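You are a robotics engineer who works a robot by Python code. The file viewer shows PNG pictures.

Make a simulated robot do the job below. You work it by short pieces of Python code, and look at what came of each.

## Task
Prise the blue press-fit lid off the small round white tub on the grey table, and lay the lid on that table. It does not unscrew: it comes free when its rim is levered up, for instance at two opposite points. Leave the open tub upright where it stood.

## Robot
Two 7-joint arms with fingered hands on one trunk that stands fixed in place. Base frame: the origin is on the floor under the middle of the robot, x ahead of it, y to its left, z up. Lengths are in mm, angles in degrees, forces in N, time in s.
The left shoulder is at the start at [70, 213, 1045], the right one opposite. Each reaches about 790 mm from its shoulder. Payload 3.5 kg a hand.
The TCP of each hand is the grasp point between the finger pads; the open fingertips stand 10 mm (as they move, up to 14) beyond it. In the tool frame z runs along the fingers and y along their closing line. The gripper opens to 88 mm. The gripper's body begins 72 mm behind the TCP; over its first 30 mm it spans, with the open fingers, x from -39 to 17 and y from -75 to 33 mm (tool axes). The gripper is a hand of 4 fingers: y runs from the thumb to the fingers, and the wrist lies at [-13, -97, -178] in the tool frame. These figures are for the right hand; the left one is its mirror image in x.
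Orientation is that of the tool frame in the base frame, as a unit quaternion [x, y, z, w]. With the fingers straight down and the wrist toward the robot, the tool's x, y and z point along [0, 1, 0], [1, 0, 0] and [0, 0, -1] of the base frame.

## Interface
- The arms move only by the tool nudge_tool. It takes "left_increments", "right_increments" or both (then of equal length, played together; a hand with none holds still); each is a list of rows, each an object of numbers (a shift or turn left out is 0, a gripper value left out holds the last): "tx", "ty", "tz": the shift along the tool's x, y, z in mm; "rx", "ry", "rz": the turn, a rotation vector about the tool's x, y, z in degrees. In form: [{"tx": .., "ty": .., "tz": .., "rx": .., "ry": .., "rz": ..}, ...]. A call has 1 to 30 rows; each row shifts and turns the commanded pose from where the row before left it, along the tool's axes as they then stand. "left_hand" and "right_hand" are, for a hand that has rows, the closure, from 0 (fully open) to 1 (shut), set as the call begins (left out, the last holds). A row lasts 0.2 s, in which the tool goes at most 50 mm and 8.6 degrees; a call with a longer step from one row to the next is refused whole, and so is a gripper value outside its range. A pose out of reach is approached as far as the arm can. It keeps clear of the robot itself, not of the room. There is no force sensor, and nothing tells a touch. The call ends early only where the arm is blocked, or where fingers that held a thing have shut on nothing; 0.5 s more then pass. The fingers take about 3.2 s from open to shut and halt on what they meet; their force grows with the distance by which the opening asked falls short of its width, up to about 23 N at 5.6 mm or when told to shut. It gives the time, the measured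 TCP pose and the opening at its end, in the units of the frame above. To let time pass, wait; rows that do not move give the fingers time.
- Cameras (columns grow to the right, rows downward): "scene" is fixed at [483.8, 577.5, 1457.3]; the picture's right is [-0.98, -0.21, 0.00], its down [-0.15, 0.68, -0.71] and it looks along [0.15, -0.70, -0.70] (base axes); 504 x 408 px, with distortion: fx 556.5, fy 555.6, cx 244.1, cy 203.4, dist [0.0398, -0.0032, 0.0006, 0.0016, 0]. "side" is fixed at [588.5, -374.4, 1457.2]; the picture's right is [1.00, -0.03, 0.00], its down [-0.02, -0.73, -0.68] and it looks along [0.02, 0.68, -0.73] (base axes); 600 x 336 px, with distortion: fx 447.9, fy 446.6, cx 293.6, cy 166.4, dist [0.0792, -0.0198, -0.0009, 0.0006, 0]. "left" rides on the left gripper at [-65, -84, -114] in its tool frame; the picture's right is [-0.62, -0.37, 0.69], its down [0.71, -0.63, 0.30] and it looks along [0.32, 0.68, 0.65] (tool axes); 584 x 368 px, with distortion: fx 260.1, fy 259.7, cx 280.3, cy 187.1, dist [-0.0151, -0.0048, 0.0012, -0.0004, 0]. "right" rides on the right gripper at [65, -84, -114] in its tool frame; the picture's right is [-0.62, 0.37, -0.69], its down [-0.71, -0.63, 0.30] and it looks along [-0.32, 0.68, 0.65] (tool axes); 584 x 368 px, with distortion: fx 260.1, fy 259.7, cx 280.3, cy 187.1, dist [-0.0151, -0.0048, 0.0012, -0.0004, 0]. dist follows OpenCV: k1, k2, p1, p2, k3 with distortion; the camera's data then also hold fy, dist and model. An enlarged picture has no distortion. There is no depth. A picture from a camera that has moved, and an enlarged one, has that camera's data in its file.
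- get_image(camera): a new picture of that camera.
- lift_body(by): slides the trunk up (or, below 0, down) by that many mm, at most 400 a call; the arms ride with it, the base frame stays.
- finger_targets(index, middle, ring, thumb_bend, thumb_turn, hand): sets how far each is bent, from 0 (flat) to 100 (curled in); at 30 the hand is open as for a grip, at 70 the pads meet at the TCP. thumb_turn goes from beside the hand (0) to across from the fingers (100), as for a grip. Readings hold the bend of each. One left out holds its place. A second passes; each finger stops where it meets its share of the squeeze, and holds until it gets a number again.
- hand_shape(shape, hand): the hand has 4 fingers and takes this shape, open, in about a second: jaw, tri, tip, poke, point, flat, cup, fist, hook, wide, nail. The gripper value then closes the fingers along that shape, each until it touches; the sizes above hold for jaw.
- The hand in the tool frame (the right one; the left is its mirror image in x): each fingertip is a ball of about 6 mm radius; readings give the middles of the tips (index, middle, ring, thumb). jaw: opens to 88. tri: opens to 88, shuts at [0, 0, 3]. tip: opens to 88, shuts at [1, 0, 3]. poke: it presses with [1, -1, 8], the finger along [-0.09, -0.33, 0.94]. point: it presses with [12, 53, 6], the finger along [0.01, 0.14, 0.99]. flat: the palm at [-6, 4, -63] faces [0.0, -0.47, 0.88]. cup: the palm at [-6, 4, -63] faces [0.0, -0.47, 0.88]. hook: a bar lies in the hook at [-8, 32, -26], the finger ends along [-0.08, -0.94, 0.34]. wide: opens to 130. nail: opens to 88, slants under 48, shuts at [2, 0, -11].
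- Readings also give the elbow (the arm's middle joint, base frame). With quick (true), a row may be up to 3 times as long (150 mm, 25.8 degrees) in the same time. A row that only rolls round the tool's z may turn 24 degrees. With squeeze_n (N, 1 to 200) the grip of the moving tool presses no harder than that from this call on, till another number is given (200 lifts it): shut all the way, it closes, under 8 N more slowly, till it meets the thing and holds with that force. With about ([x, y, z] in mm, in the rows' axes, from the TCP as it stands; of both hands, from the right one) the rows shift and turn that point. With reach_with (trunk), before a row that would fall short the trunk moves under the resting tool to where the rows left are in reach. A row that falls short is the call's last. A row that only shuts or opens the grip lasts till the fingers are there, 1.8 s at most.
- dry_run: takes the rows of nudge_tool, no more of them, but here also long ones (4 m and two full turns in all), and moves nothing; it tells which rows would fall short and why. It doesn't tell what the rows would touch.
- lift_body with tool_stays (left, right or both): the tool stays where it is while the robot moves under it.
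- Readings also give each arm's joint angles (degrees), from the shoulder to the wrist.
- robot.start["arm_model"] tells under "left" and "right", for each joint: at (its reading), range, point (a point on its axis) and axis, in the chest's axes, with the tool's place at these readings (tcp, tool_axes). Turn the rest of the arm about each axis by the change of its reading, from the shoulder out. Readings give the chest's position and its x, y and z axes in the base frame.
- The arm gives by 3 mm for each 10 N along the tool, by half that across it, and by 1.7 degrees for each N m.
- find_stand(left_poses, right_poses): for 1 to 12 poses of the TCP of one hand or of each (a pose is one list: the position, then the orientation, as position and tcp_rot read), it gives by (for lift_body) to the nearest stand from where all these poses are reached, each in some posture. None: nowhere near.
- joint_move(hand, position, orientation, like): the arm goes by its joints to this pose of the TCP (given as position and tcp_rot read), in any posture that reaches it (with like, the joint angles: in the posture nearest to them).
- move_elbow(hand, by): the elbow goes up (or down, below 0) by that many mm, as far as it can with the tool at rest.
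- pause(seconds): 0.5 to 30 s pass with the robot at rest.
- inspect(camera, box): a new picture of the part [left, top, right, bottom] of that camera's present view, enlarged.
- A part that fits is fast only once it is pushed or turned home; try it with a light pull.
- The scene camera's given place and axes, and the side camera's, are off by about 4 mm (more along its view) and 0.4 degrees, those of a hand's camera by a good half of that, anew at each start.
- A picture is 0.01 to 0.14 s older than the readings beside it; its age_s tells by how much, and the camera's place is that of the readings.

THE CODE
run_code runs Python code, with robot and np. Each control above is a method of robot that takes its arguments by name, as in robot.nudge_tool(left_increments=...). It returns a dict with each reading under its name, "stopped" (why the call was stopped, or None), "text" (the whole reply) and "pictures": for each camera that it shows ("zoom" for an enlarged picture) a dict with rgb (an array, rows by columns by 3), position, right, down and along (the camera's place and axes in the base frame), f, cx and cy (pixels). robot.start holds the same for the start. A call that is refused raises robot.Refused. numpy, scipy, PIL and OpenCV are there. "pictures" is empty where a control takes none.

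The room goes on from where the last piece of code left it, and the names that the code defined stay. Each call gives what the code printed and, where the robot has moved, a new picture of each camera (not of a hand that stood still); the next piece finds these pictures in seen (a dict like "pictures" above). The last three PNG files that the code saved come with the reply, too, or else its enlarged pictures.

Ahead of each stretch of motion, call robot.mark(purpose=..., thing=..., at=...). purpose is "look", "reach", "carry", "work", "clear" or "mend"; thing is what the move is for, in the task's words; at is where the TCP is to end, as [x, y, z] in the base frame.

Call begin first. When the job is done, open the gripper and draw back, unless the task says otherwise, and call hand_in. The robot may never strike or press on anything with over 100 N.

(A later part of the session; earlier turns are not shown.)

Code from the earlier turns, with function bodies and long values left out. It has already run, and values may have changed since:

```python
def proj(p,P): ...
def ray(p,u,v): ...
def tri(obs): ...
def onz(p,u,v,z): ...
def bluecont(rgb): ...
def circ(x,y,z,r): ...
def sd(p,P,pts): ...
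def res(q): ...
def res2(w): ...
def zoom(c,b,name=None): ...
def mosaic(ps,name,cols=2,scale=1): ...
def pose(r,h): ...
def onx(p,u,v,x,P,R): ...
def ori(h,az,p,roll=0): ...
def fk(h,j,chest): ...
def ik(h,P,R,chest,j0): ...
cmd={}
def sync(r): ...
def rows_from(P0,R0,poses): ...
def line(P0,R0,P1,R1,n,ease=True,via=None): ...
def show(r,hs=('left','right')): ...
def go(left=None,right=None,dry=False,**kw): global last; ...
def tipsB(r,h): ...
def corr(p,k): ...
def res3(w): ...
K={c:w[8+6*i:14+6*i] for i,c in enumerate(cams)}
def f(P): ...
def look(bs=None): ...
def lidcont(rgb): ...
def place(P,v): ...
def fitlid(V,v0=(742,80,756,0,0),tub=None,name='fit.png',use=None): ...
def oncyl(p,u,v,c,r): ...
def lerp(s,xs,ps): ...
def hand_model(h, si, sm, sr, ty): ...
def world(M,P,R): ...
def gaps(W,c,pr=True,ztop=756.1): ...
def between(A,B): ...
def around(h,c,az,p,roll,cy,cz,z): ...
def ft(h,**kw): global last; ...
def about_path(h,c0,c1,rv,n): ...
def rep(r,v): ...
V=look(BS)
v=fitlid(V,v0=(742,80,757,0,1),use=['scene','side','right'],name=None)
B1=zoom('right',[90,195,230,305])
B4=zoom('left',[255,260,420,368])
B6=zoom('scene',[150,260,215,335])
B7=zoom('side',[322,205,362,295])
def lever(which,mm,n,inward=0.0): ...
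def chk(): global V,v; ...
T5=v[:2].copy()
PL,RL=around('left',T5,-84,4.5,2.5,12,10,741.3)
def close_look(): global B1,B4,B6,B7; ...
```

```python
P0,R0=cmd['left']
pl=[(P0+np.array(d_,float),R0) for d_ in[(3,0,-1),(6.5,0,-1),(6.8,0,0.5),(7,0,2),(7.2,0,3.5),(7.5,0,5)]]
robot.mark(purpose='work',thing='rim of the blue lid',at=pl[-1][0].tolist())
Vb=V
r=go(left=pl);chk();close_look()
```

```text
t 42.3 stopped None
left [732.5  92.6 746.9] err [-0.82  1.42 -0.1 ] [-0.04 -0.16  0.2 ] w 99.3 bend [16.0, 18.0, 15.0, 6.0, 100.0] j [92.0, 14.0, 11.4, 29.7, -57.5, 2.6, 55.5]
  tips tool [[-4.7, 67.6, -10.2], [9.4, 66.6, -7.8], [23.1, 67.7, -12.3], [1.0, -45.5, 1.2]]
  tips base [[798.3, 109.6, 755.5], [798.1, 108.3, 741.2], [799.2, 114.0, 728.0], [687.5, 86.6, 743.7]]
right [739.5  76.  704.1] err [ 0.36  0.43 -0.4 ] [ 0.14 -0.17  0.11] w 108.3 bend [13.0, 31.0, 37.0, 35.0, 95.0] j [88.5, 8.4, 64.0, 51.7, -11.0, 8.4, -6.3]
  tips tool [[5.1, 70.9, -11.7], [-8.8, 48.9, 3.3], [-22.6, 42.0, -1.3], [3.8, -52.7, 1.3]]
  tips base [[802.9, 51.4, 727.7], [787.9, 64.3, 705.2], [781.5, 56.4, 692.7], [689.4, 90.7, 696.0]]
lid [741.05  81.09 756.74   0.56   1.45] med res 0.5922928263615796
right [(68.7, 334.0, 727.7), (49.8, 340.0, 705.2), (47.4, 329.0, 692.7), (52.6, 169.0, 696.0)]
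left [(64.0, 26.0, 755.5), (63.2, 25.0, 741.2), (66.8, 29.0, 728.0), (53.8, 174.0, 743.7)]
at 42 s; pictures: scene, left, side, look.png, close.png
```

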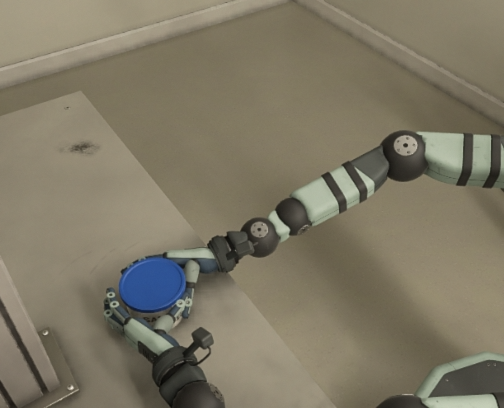

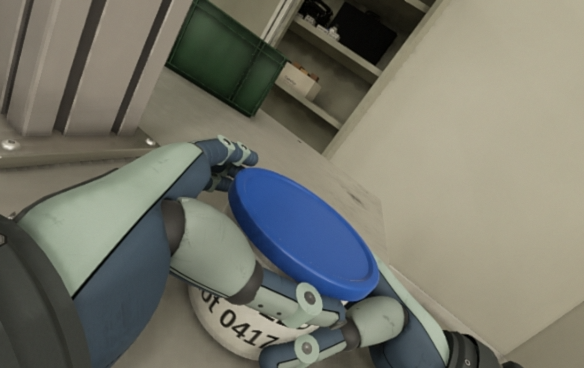

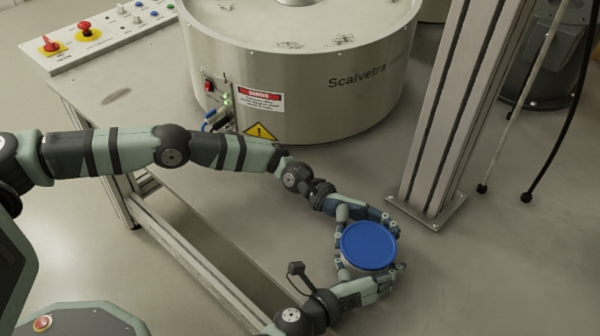

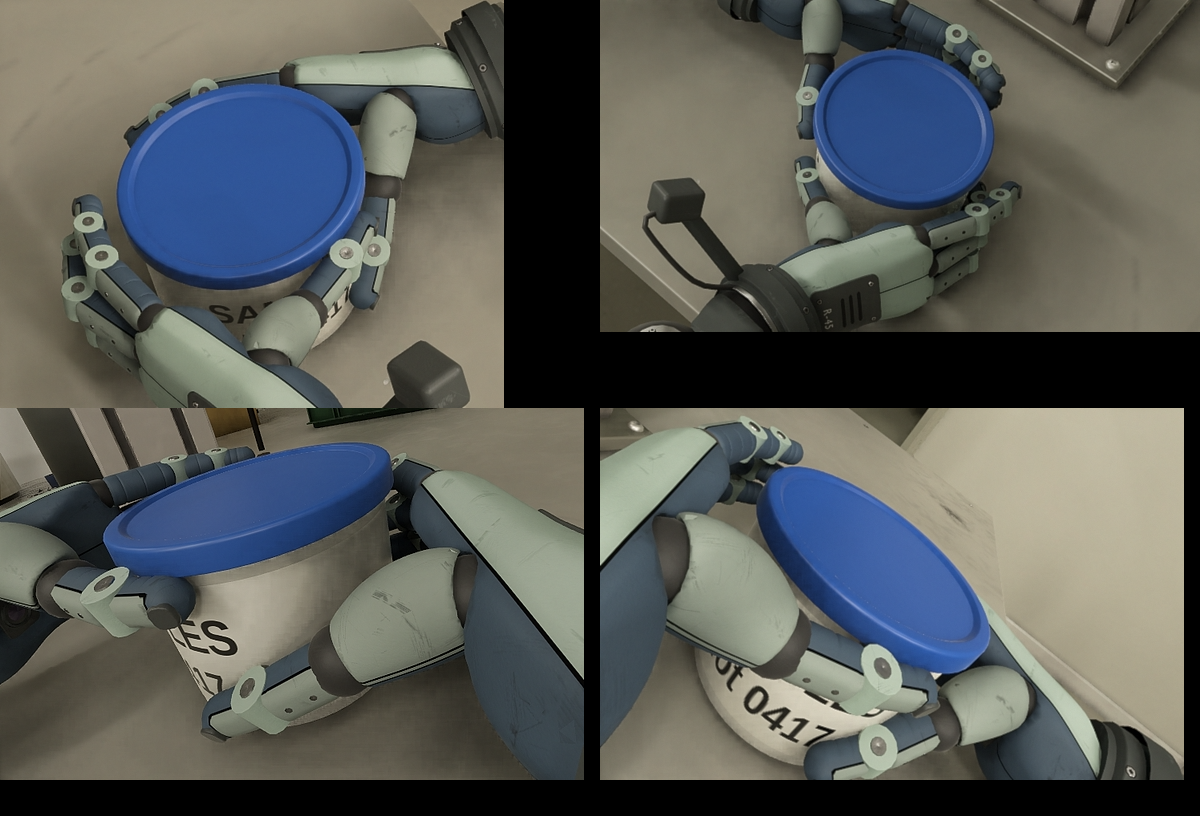

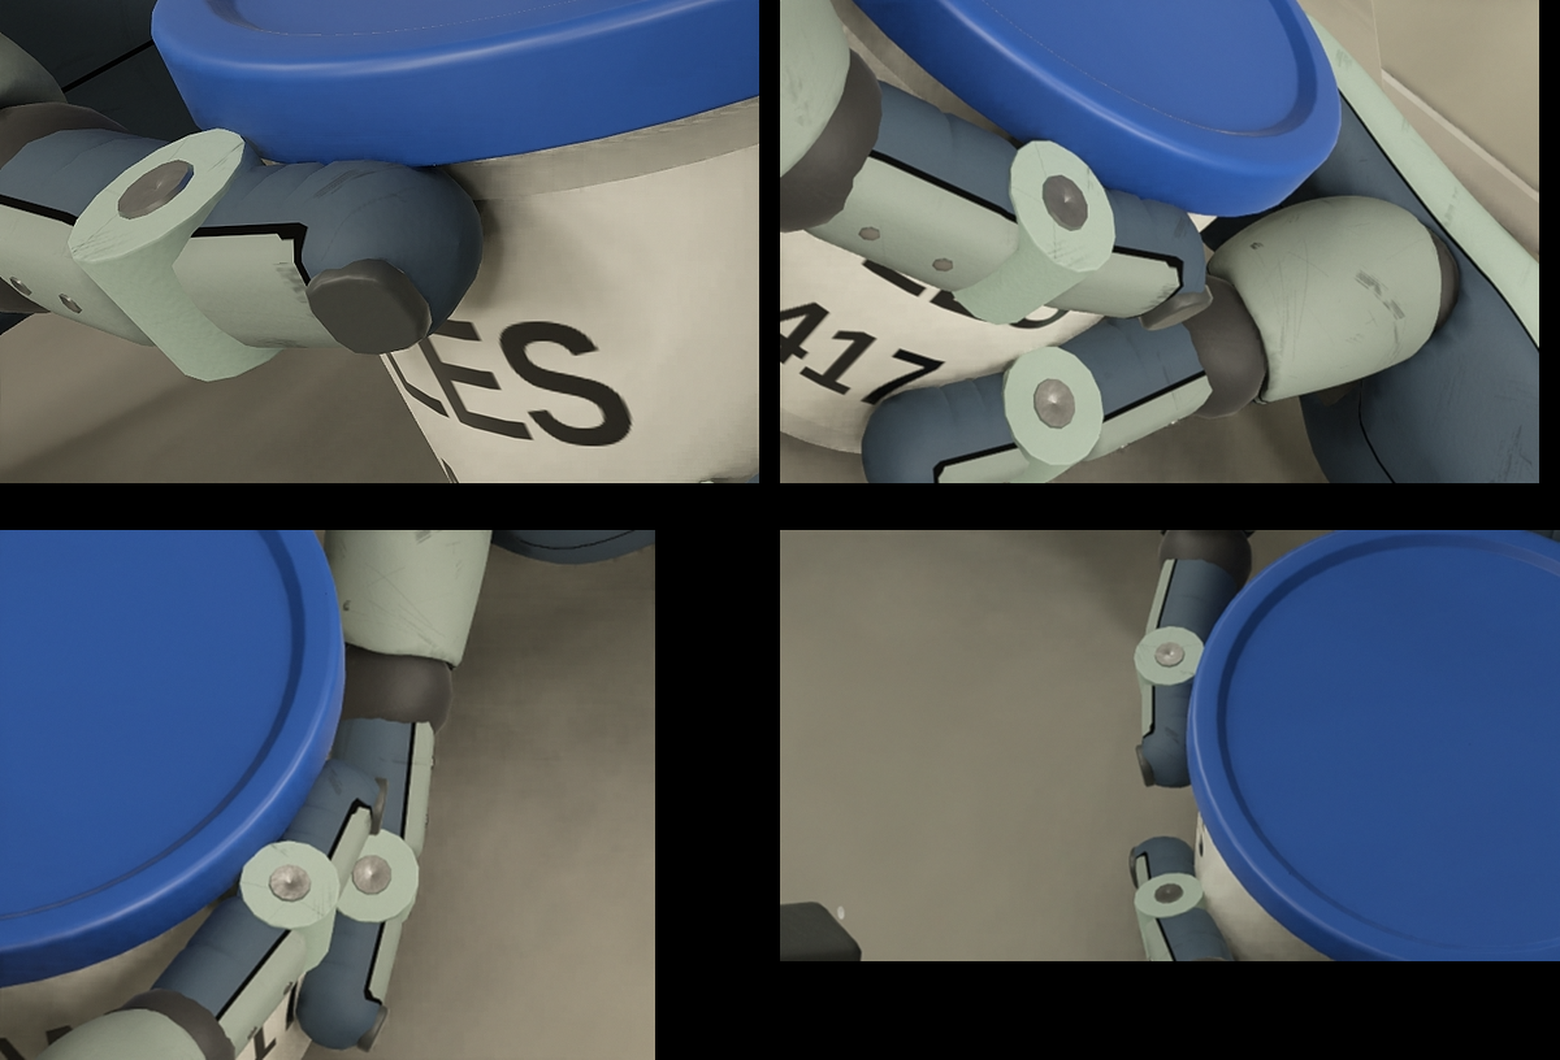

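```python
def lev(up_t=0,up_f=0,dxy=(0,0),n=3,purpose='work',**kw):
    tl=tipsB(last,'left');a,b=tl[3],tl[1]
    ch=b-a;ch[2]=0;Lc=np.linalg.norm(ch);ch/=Lc;axl=np.array([-ch[1],ch[0],0])
    pl=about_path('left',b,b+np.r_[dxy,up_f],axl*np.degrees((up_t-up_f)/Lc),n)
    robot.mark(purpose=purpose,thing='rim of the blue lid',at=pl[-1][0].tolist())
    return go(left=pl,**kw)
r=lev(0,-4,n=2)
r=ft('left',index=22,middle=26);chk();close_look()
```

```text
t 43.2 stopped None
left [732.3  93.2 743.7] err [-1.26  1.98 -1.67] [0.13 0.02 0.06] w 99.7 bend [16.0, 18.0, 15.0, 33.0, 100.0] j [92.7, 14.1, 11.3, 30.7, -56.9, 1.6, 56.8]
  tips tool [[-4.7, 67.6, -10.2], [9.4, 66.6, -7.8], [23.1, 67.7, -12.3], [0.3, -46.5, 1.7]]
  tips base [[798.4, 110.1, 749.7], [797.7, 108.7, 735.5], [798.3, 114.3, 722.2], [686.2, 86.6, 742.9]]
right [739.3  75.9 704. ] err [ 0.16  0.33 -0.5 ] [ 0.31 -0.24  0.2 ] w 108.3 bend [13.0, 31.0, 37.0, 35.0, 95.0] j [88.4, 8.4, 64.0, 51.7, -11.0, 8.4, -6.3]
  tips tool [[5.1, 70.9, -11.7], [-8.8, 48.9, 3.3], [-22.6, 42.0, -1.3], [2.2, -51.7, 1.4]]
  tips base [[802.8, 51.3, 727.6], [787.7, 64.3, 705.1], [781.3, 56.4, 692.6], [690.3, 89.8, 694.6]]
t 44.4 stopped None
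left [734.   92.6 744.1] err [ 0.44  1.38 -1.27] [ 0.09 -0.28  0.45] w 94.5 bend [20.0, 26.0, 15.0, 8.0, 100.0] j [92.6, 14.1, 11.3, 30.6, -56.8, 1.8, 56.7]
  tips tool [[-7.1, 60.2, -2.7], [9.3, 56.0, 1.8], [23.1, 67.7, -12.3], [-1.4, -48.5, 0.9]]
  tips base [[793.5, 101.5, 752.2], [789.9, 97.8, 735.4], [800.0, 114.2, 722.9], [685.9, 86.1, 744.8]]
right [738.2  74.4 704.9] err [-0.94 -1.17  0.4 ] [ 0.21 -0.11  0.16] w 108.7 bend [13.0, 31.0, 37.0, 35.0, 95.0] j [88.5, 8.6, 64.0, 52.0, -11.0, 8.4, -6.3]
  tips tool [[5.1, 70.9, -11.7], [-9.3, 48.0, 4.0], [-22.6, 42.0, -1.3], [3.9, -53.0, 0.9]]
  tips base [[801.7, 49.8, 728.4], [786.0, 63.4, 705.0], [780.2, 54.8, 693.5], [687.6, 88.8, 697.1]]
lid [739.35  79.49 758.11   1.89   1.13] med res 0.6540678486707108
right [(69.0, 335.0, 728.4), (49.4, 341.0, 705.0), (47.7, 329.0, 693.5), (52.5, 170.0, 697.1)]
left [(58.4, 22.0, 752.2), (53.8, 20.0, 735.4), (69.9, 30.0, 722.9), (53.9, 173.0, 744.8)]
at 44 s; pictures: scene, left, side, look.png, close.png
```

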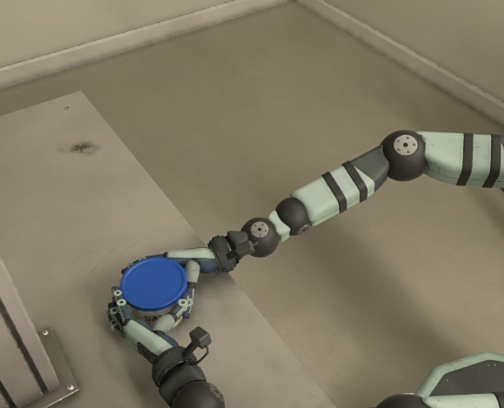

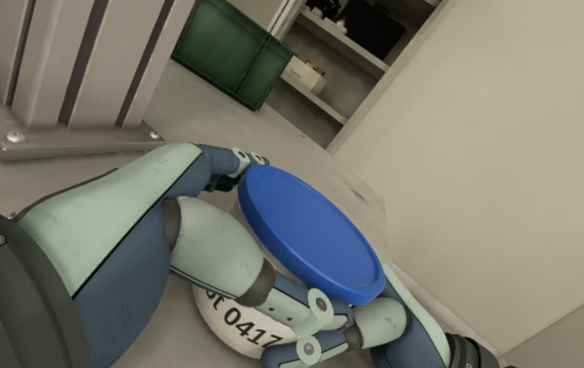

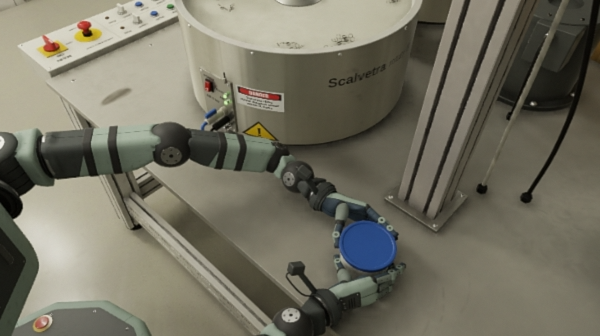

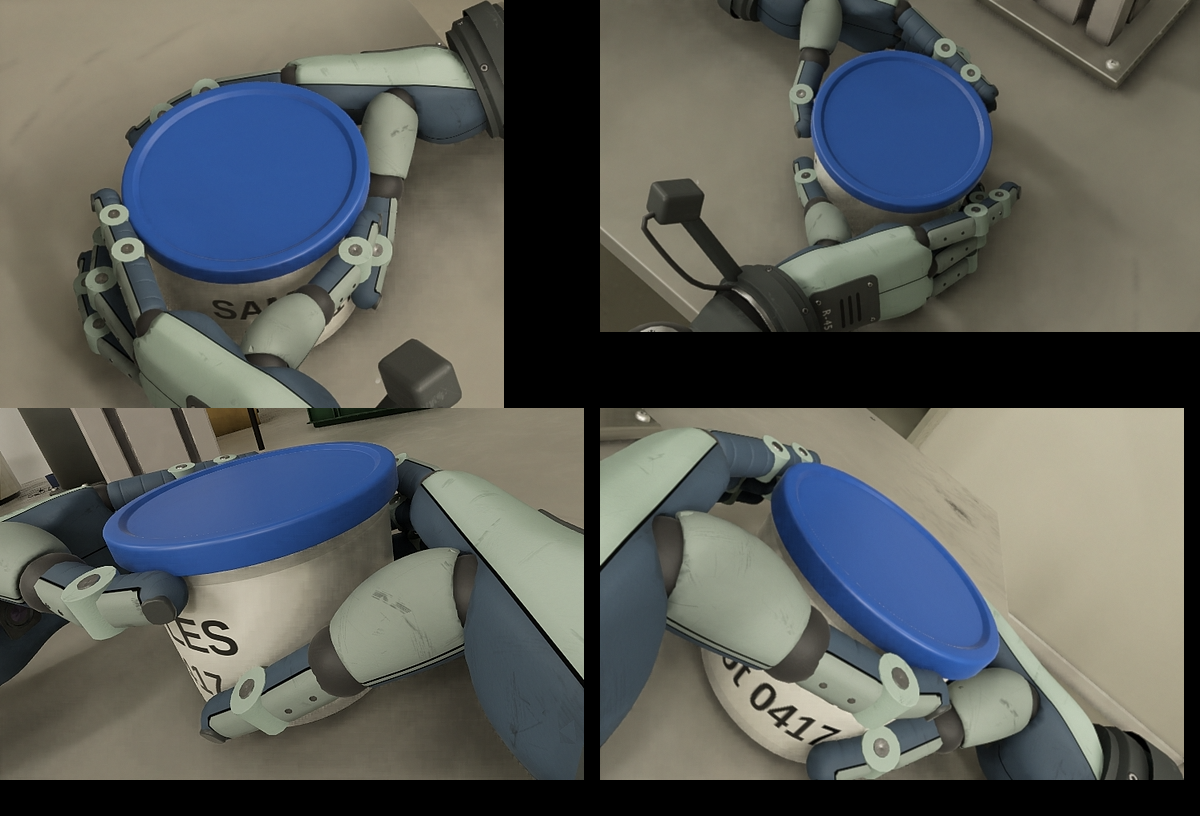

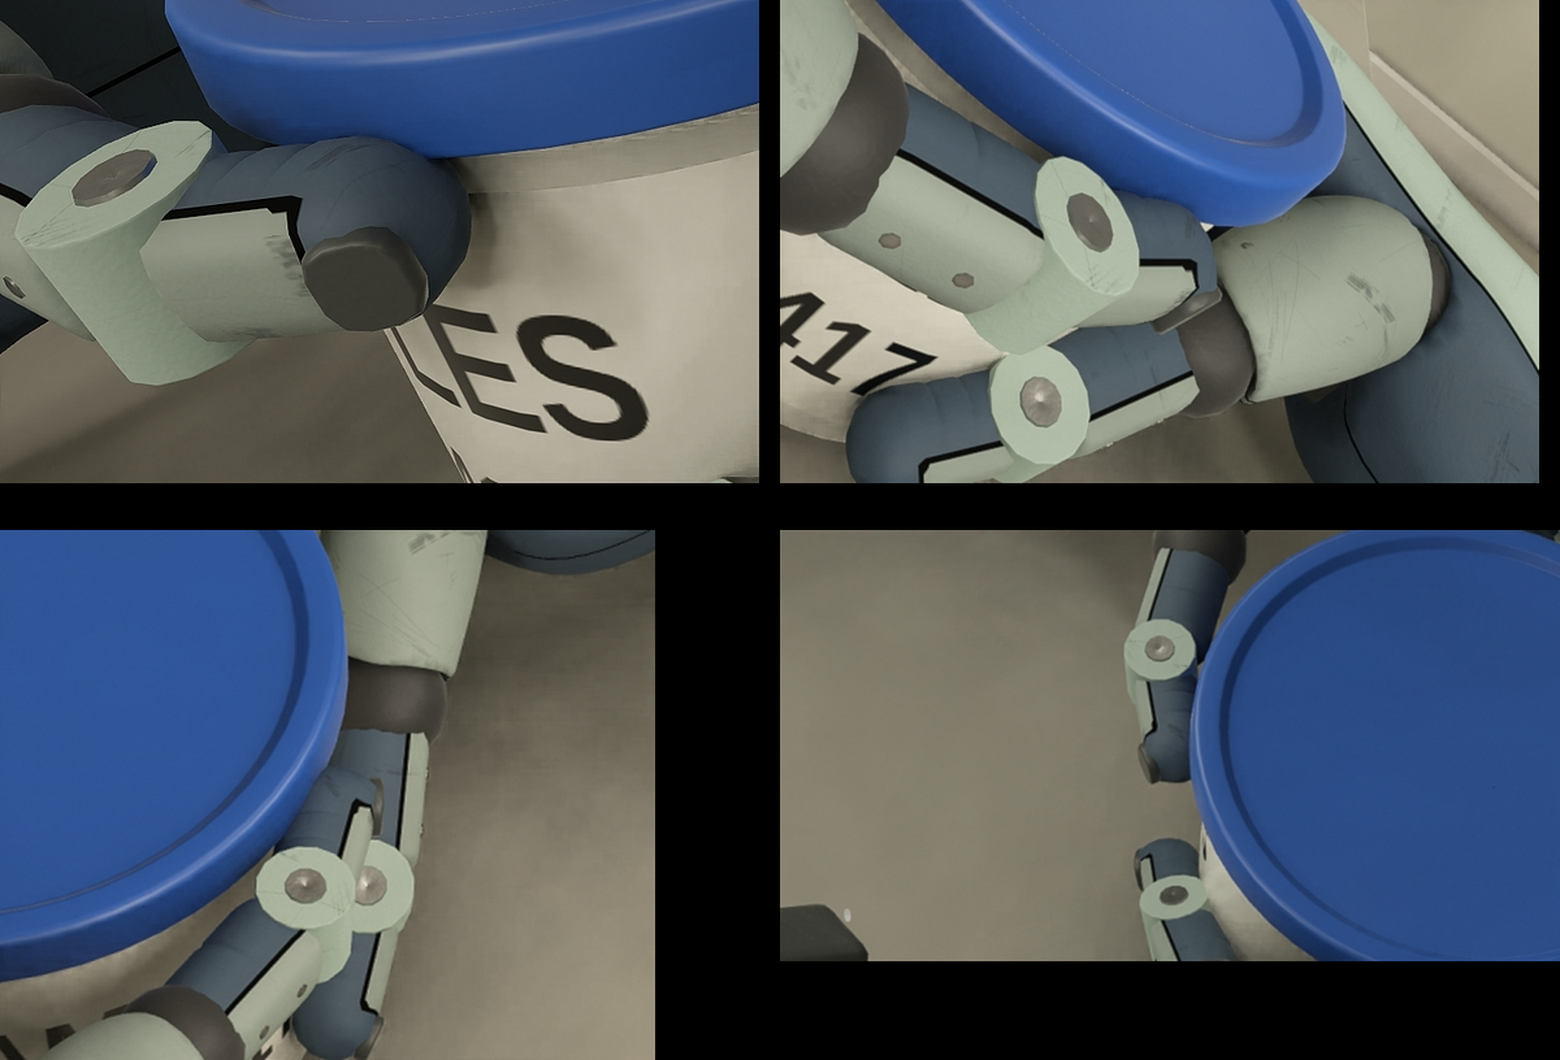

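```python
r=lev(4,-1,(-5,1),n=4);chk();close_look()
```

```text
t 45.7 stopped None
left [730.1  94.5 747.6] err [1.   2.22 0.53] [-0.04 -0.09  0.16] w 94.9 bend [21.0, 25.0, 15.0, 8.0, 100.0] j [95.9, 14.7, 10.0, 35.8, -56.7, 1.7, 57.7]
  tips tool [[-6.1, 61.2, -3.0], [8.0, 57.4, 2.6], [23.1, 67.7, -12.3], [-4.6, -49.4, 0.5]]
  tips base [[790.9, 103.6, 751.6], [787.0, 98.6, 737.2], [795.0, 115.6, 722.9], [681.3, 88.4, 754.0]]
right [738.7  75.7 703.3] err [-0.44  0.13 -1.2 ] [ 0.06 -0.06  0.36] w 109.6 bend [13.0, 32.0, 35.0, 17.0, 95.0] j [88.4, 8.6, 63.9, 51.9, -11.0, 8.2, -6.3]
  tips tool [[5.1, 70.9, -11.7], [-9.2, 47.4, 4.9], [-22.1, 43.4, 0.6], [2.9, -53.9, -0.3]]
  tips base [[802.3, 51.4, 726.8], [786.2, 65.8, 703.1], [782.6, 57.8, 692.0], [687.0, 88.6, 694.8]]
lid [736.49  80.28 758.45   0.71  -0.97] med res 0.9577285520317884
right [(71.9, 336.0, 726.8), (51.8, 344.0, 703.1), (51.3, 334.0, 692.0), (50.2, 170.0, 694.8)]
left [(59.2, 23.0, 751.6), (53.8, 20.0, 737.2), (68.3, 31.0, 722.9), (55.8, 172.0, 754.0)]
at 46 s; pictures: scene, left, side, look.png, close.png
```

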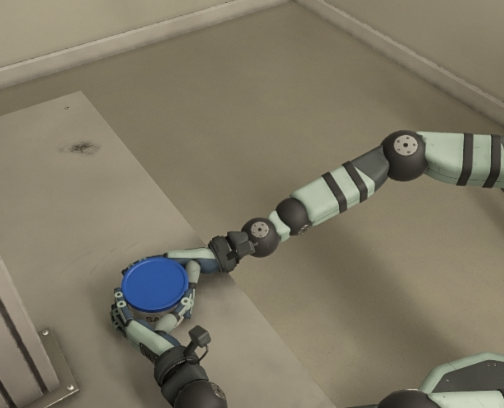

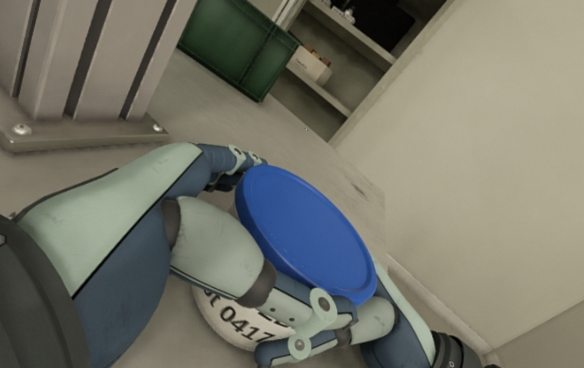

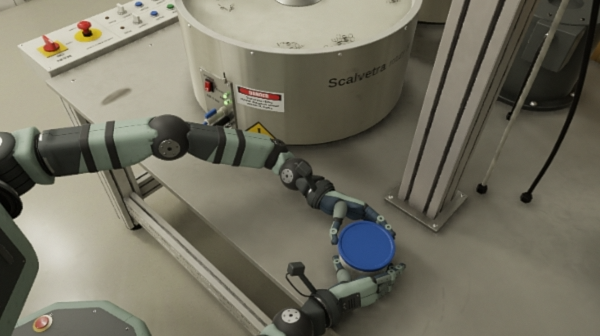

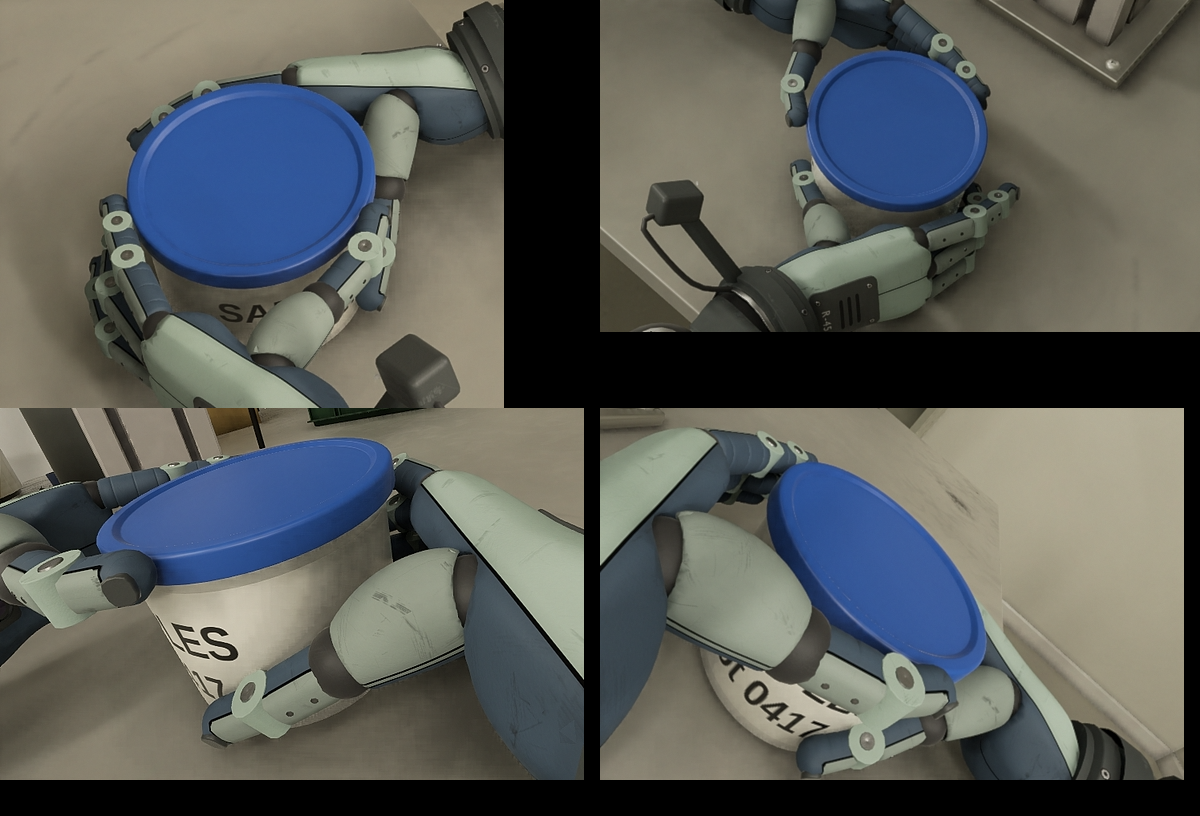

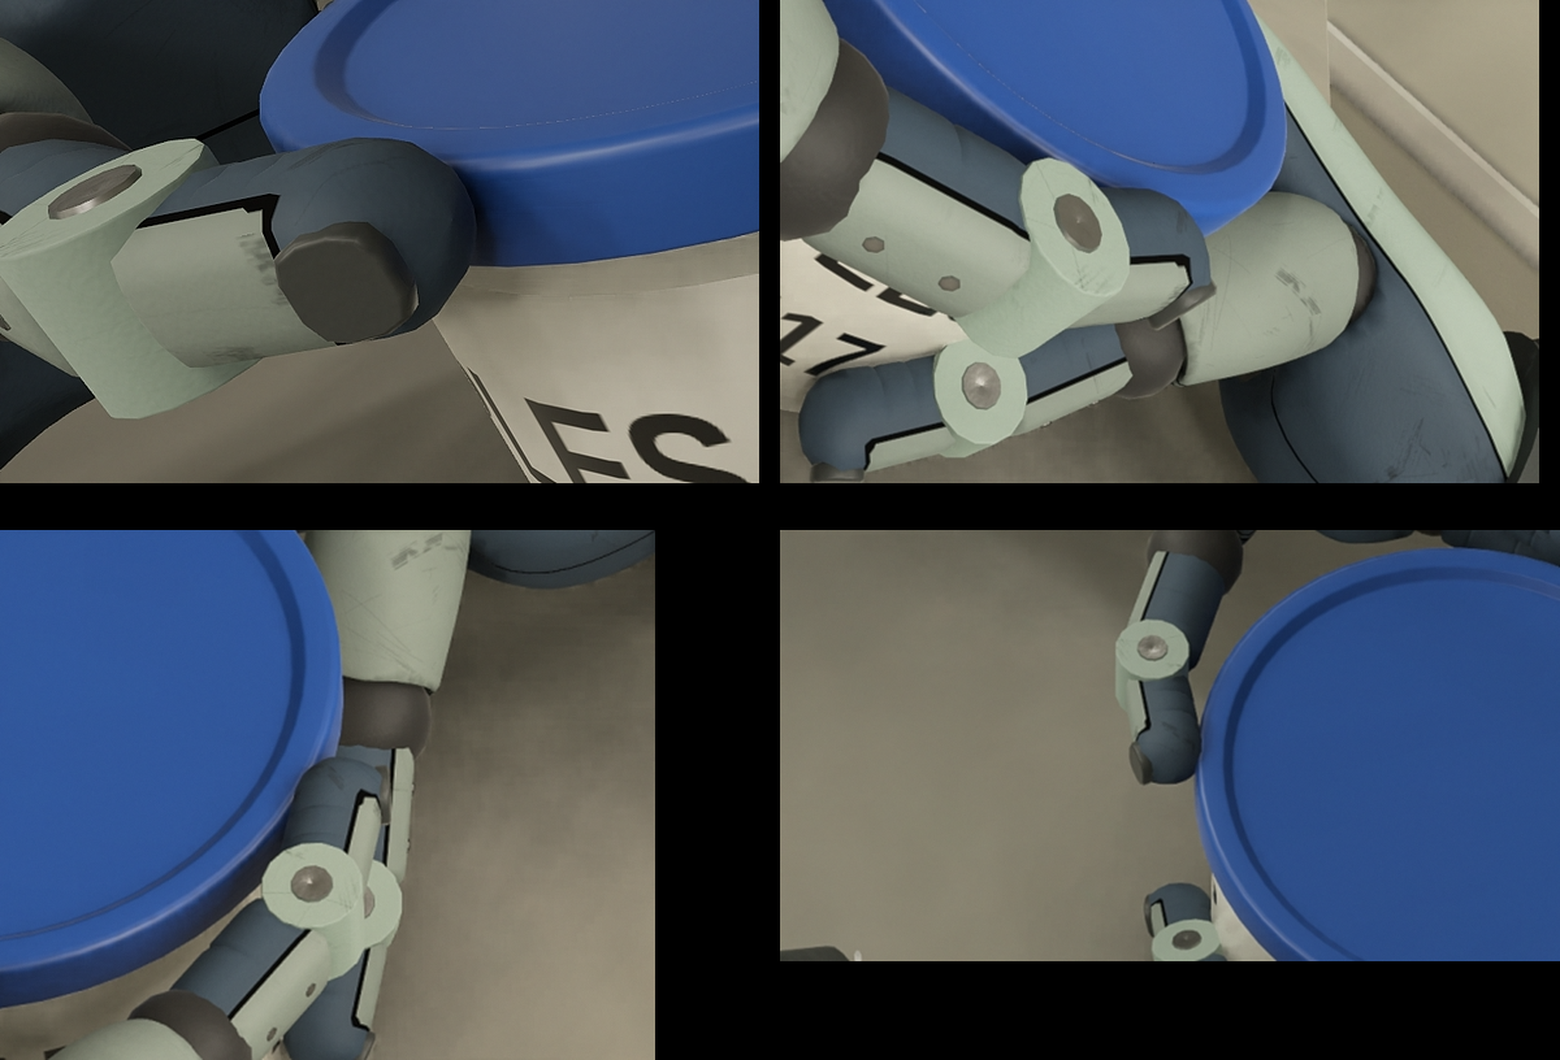

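```python
def close_look(i=3,hw=(60,75,30,28)):
    global B1,B4,B6,B7
    t=tipsB(last,'left')[i];out=[]
    for c,w_ in zip(('right','left','scene','side'),hw):
        p=robot.get_image(camera=c)['pictures'][c];u=proj(corr(p,K[c]),t)[0];Hh,Ww=p['rgb'].shape[:2]
        out.append(zoom(c,[max(0,u[0]-w_),max(0,u[1]-w_*.8),min(Ww,u[0]+w_),min(Hh,u[1]+w_*.8)]))
    B1,B4,B6,B7=out;mosaic(out,'close.png',scale=1.3)
r=lev(-2.5,8,(4,0.5),n=5);chk();close_look(1)
```

```text
t 47.2 stopped None
left [731.2  93.2 749.7] err [-1.22  0.48  0.43] [0.04 0.07 0.19] w 95.9 bend [21.0, 26.0, 15.0, 8.0, 99.0] j [92.7, 14.2, 11.0, 30.8, -58.0, 3.2, 54.7]
  tips tool [[-6.0, 59.0, -1.3], [9.1, 54.8, 2.7], [23.1, 67.7, -12.3], [-5.9, -51.1, 0.0]]
  tips base [[789.3, 100.4, 759.2], [786.3, 97.2, 743.6], [798.2, 114.5, 731.6], [680.2, 87.2, 752.6]]
right [739.2  75.3 703.8] err [ 0.06 -0.27 -0.7 ] [ 0.04 -0.18 -0.01] w 108.9 bend [13.0, 32.0, 35.0, 35.0, 96.0] j [88.4, 8.6, 63.9, 51.9, -11.1, 8.4, -6.4]
  tips tool [[5.1, 70.9, -11.7], [-9.4, 48.1, 5.2], [-22.1, 43.4, 0.6], [3.1, -52.6, 0.3]]
  tips base [[802.6, 50.6, 727.5], [787.4, 65.2, 703.5], [783.0, 57.1, 692.6], [689.0, 88.9, 695.4]]
lid [735.43  77.17 760.03   2.59  -3.57] med res 0.8485978169024878
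right [(72.2, 338.0, 727.5), (53.4, 347.0, 703.5), (51.6, 337.0, 692.6), (47.9, 166.0, 695.4)]
left [(58.7, 23.0, 759.2), (54.7, 21.0, 743.6), (73.0, 31.0, 731.6), (56.2, 170.0, 752.6)]
at 47 s; pictures: scene, left, side, look.png, close.png
```

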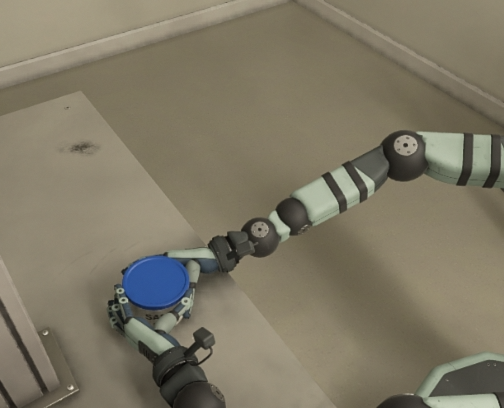

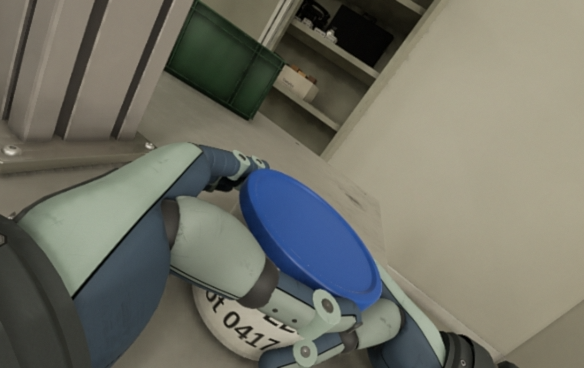

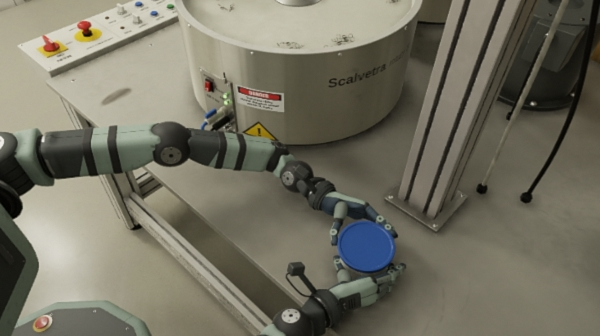

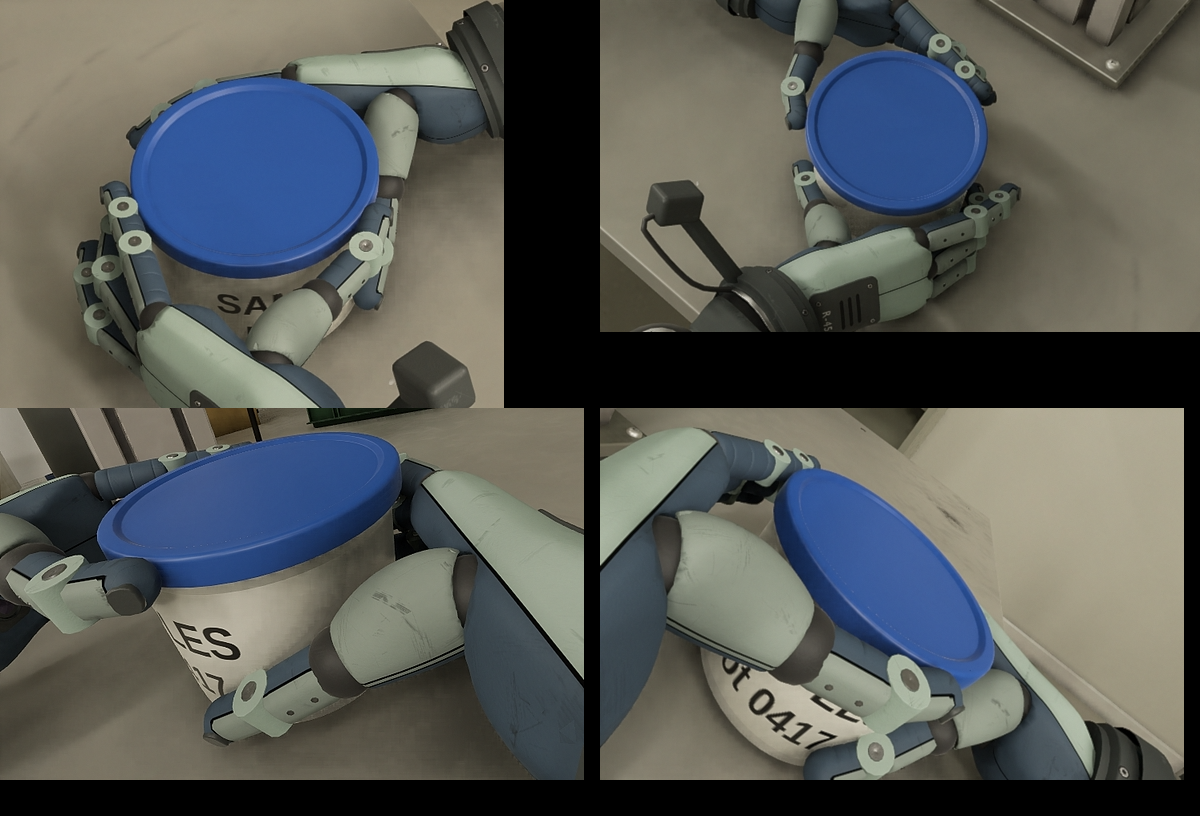

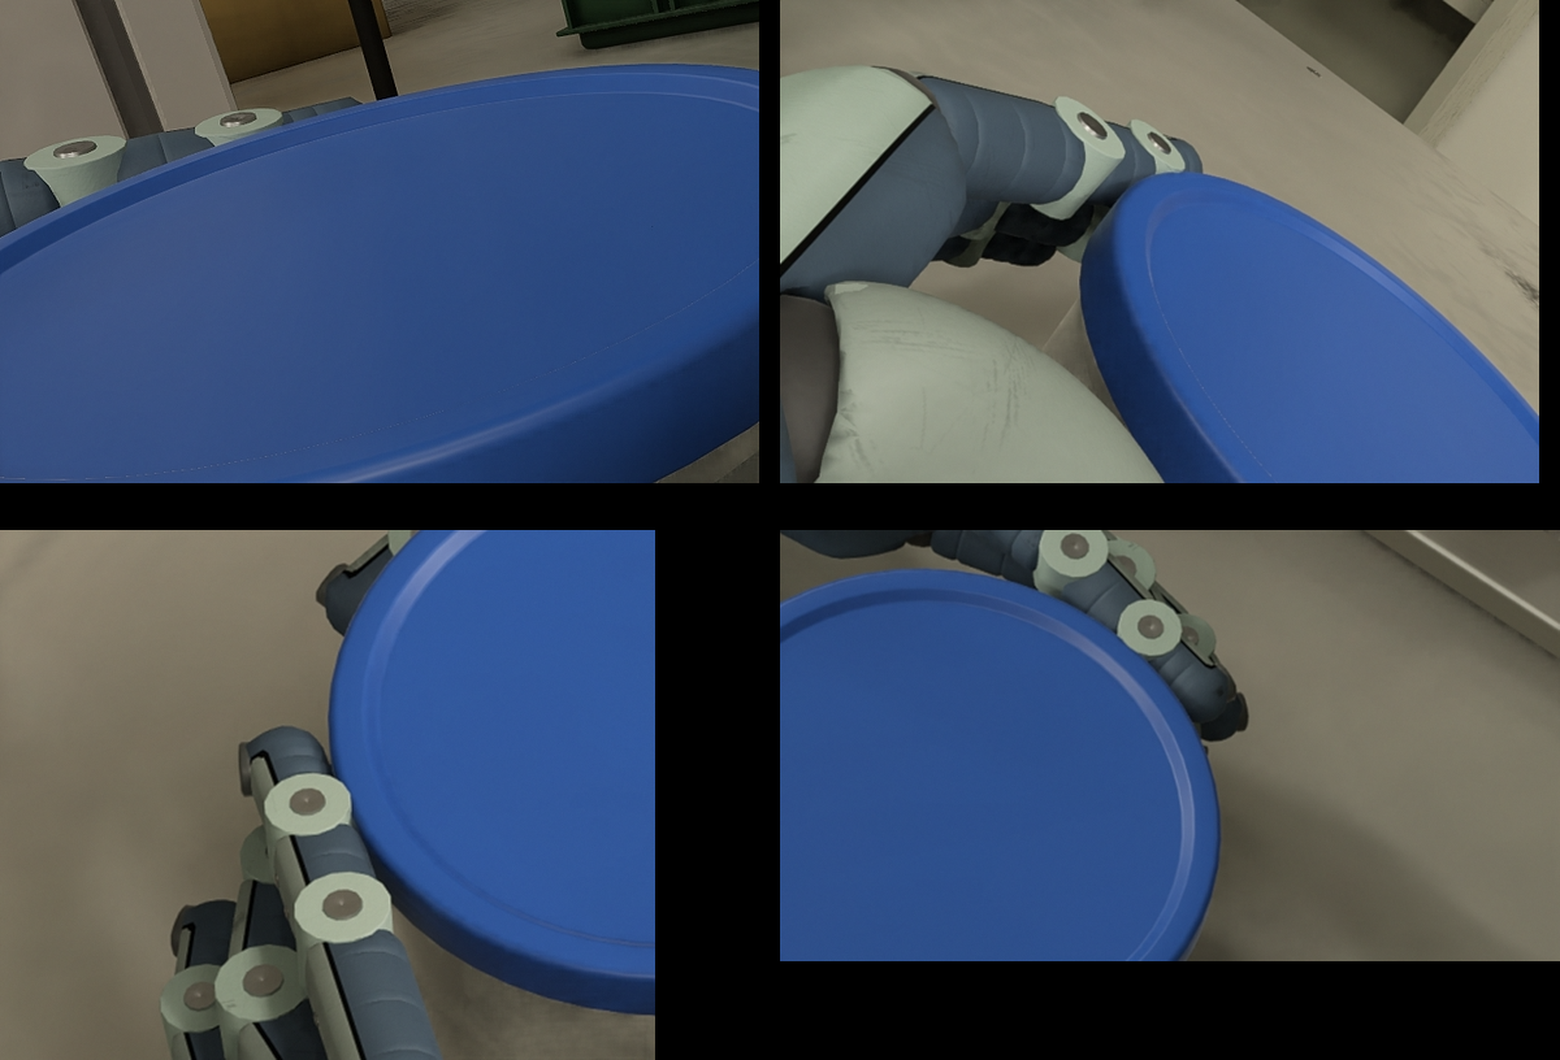

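```python
def lev2(up_t=0,up_f=0,dxy=(0,0),dR=(0,0,0),n=4,purpose='work',**kw):
    tl=tipsB(last,'left');a,b=tl[3],tl[1]
    ch=b-a;ch[2]=0;Lc=np.linalg.norm(ch);ch/=Lc;axl=np.array([-ch[1],ch[0],0])
    pl=about_path('left',b,b+np.r_[dxy,up_f],axl*np.degrees((up_t-up_f)/Lc),n)
    pr=line(*cmd['right'],cmd['right'][0]+np.array(dR,float),cmd['right'][1],n)
    robot.mark(purpose=purpose,thing='rim of the blue lid',at=pl[-1][0].tolist())
    return go(pl,pr,**kw)
r=lev2(-1,2,(3,1.5),(-5,-2,0),n=5);chk();fitlid(V,v0=v,use=['scene','side','right'])
```

```text
t 48.8 stopped None
left [735.9  96.6 748. ] err [ 0.62  2.39 -1.74] [ 0.23 -0.   -0.44] w 96.4 bend [22.0, 26.0, 15.0, 5.0, 97.0] j [86.9, 13.7, 14.8, 19.6, -58.4, -1.0, 56.6]
  tips tool [[-7.2, 57.5, -0.8], [9.5, 56.3, 3.1], [23.1, 67.7, -12.3], [-10.1, -53.8, -1.4]]
  tips base [[792.3, 102.3, 760.3], [792.8, 99.8, 743.3], [803.6, 117.3, 732.0], [681.6, 91.9, 753.4]]
right [733.5  74.7 703.3] err [-0.64  1.13 -1.2 ] [ 0.07  0.04 -0.06] w 106.9 bend [13.0, 31.0, 36.0, 35.0, 96.0] j [89.0, 9.6, 63.8, 54.4, -10.8, 9.7, -6.4]
  tips tool [[5.1, 70.9, -11.7], [-9.5, 47.7, 4.2], [-22.1, 43.4, 0.6], [2.5, -50.9, 1.2]]
  tips base [[797.0, 49.9, 726.7], [781.1, 63.7, 703.0], [777.2, 56.5, 691.9], [685.2, 88.5, 694.6]]
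lid [737.04  76.03 760.26   3.23   0.91] med res 0.7280062056034716
right [(65.4, 336.0, 726.7), (45.7, 344.0, 703.0), (44.7, 334.0, 691.9), (53.3, 166.0, 694.6)]
left [(61.1, 25.0, 760.3), (60.6, 23.0, 743.3), (78.3, 32.0, 732.0), (57.7, 164.0, 753.4)]
lid [737.04  76.03 760.26   3.23   0.91] med res 0.7280068542827594
at 49 s; pictures: scene, right, left, side, look.png, fit.png
```

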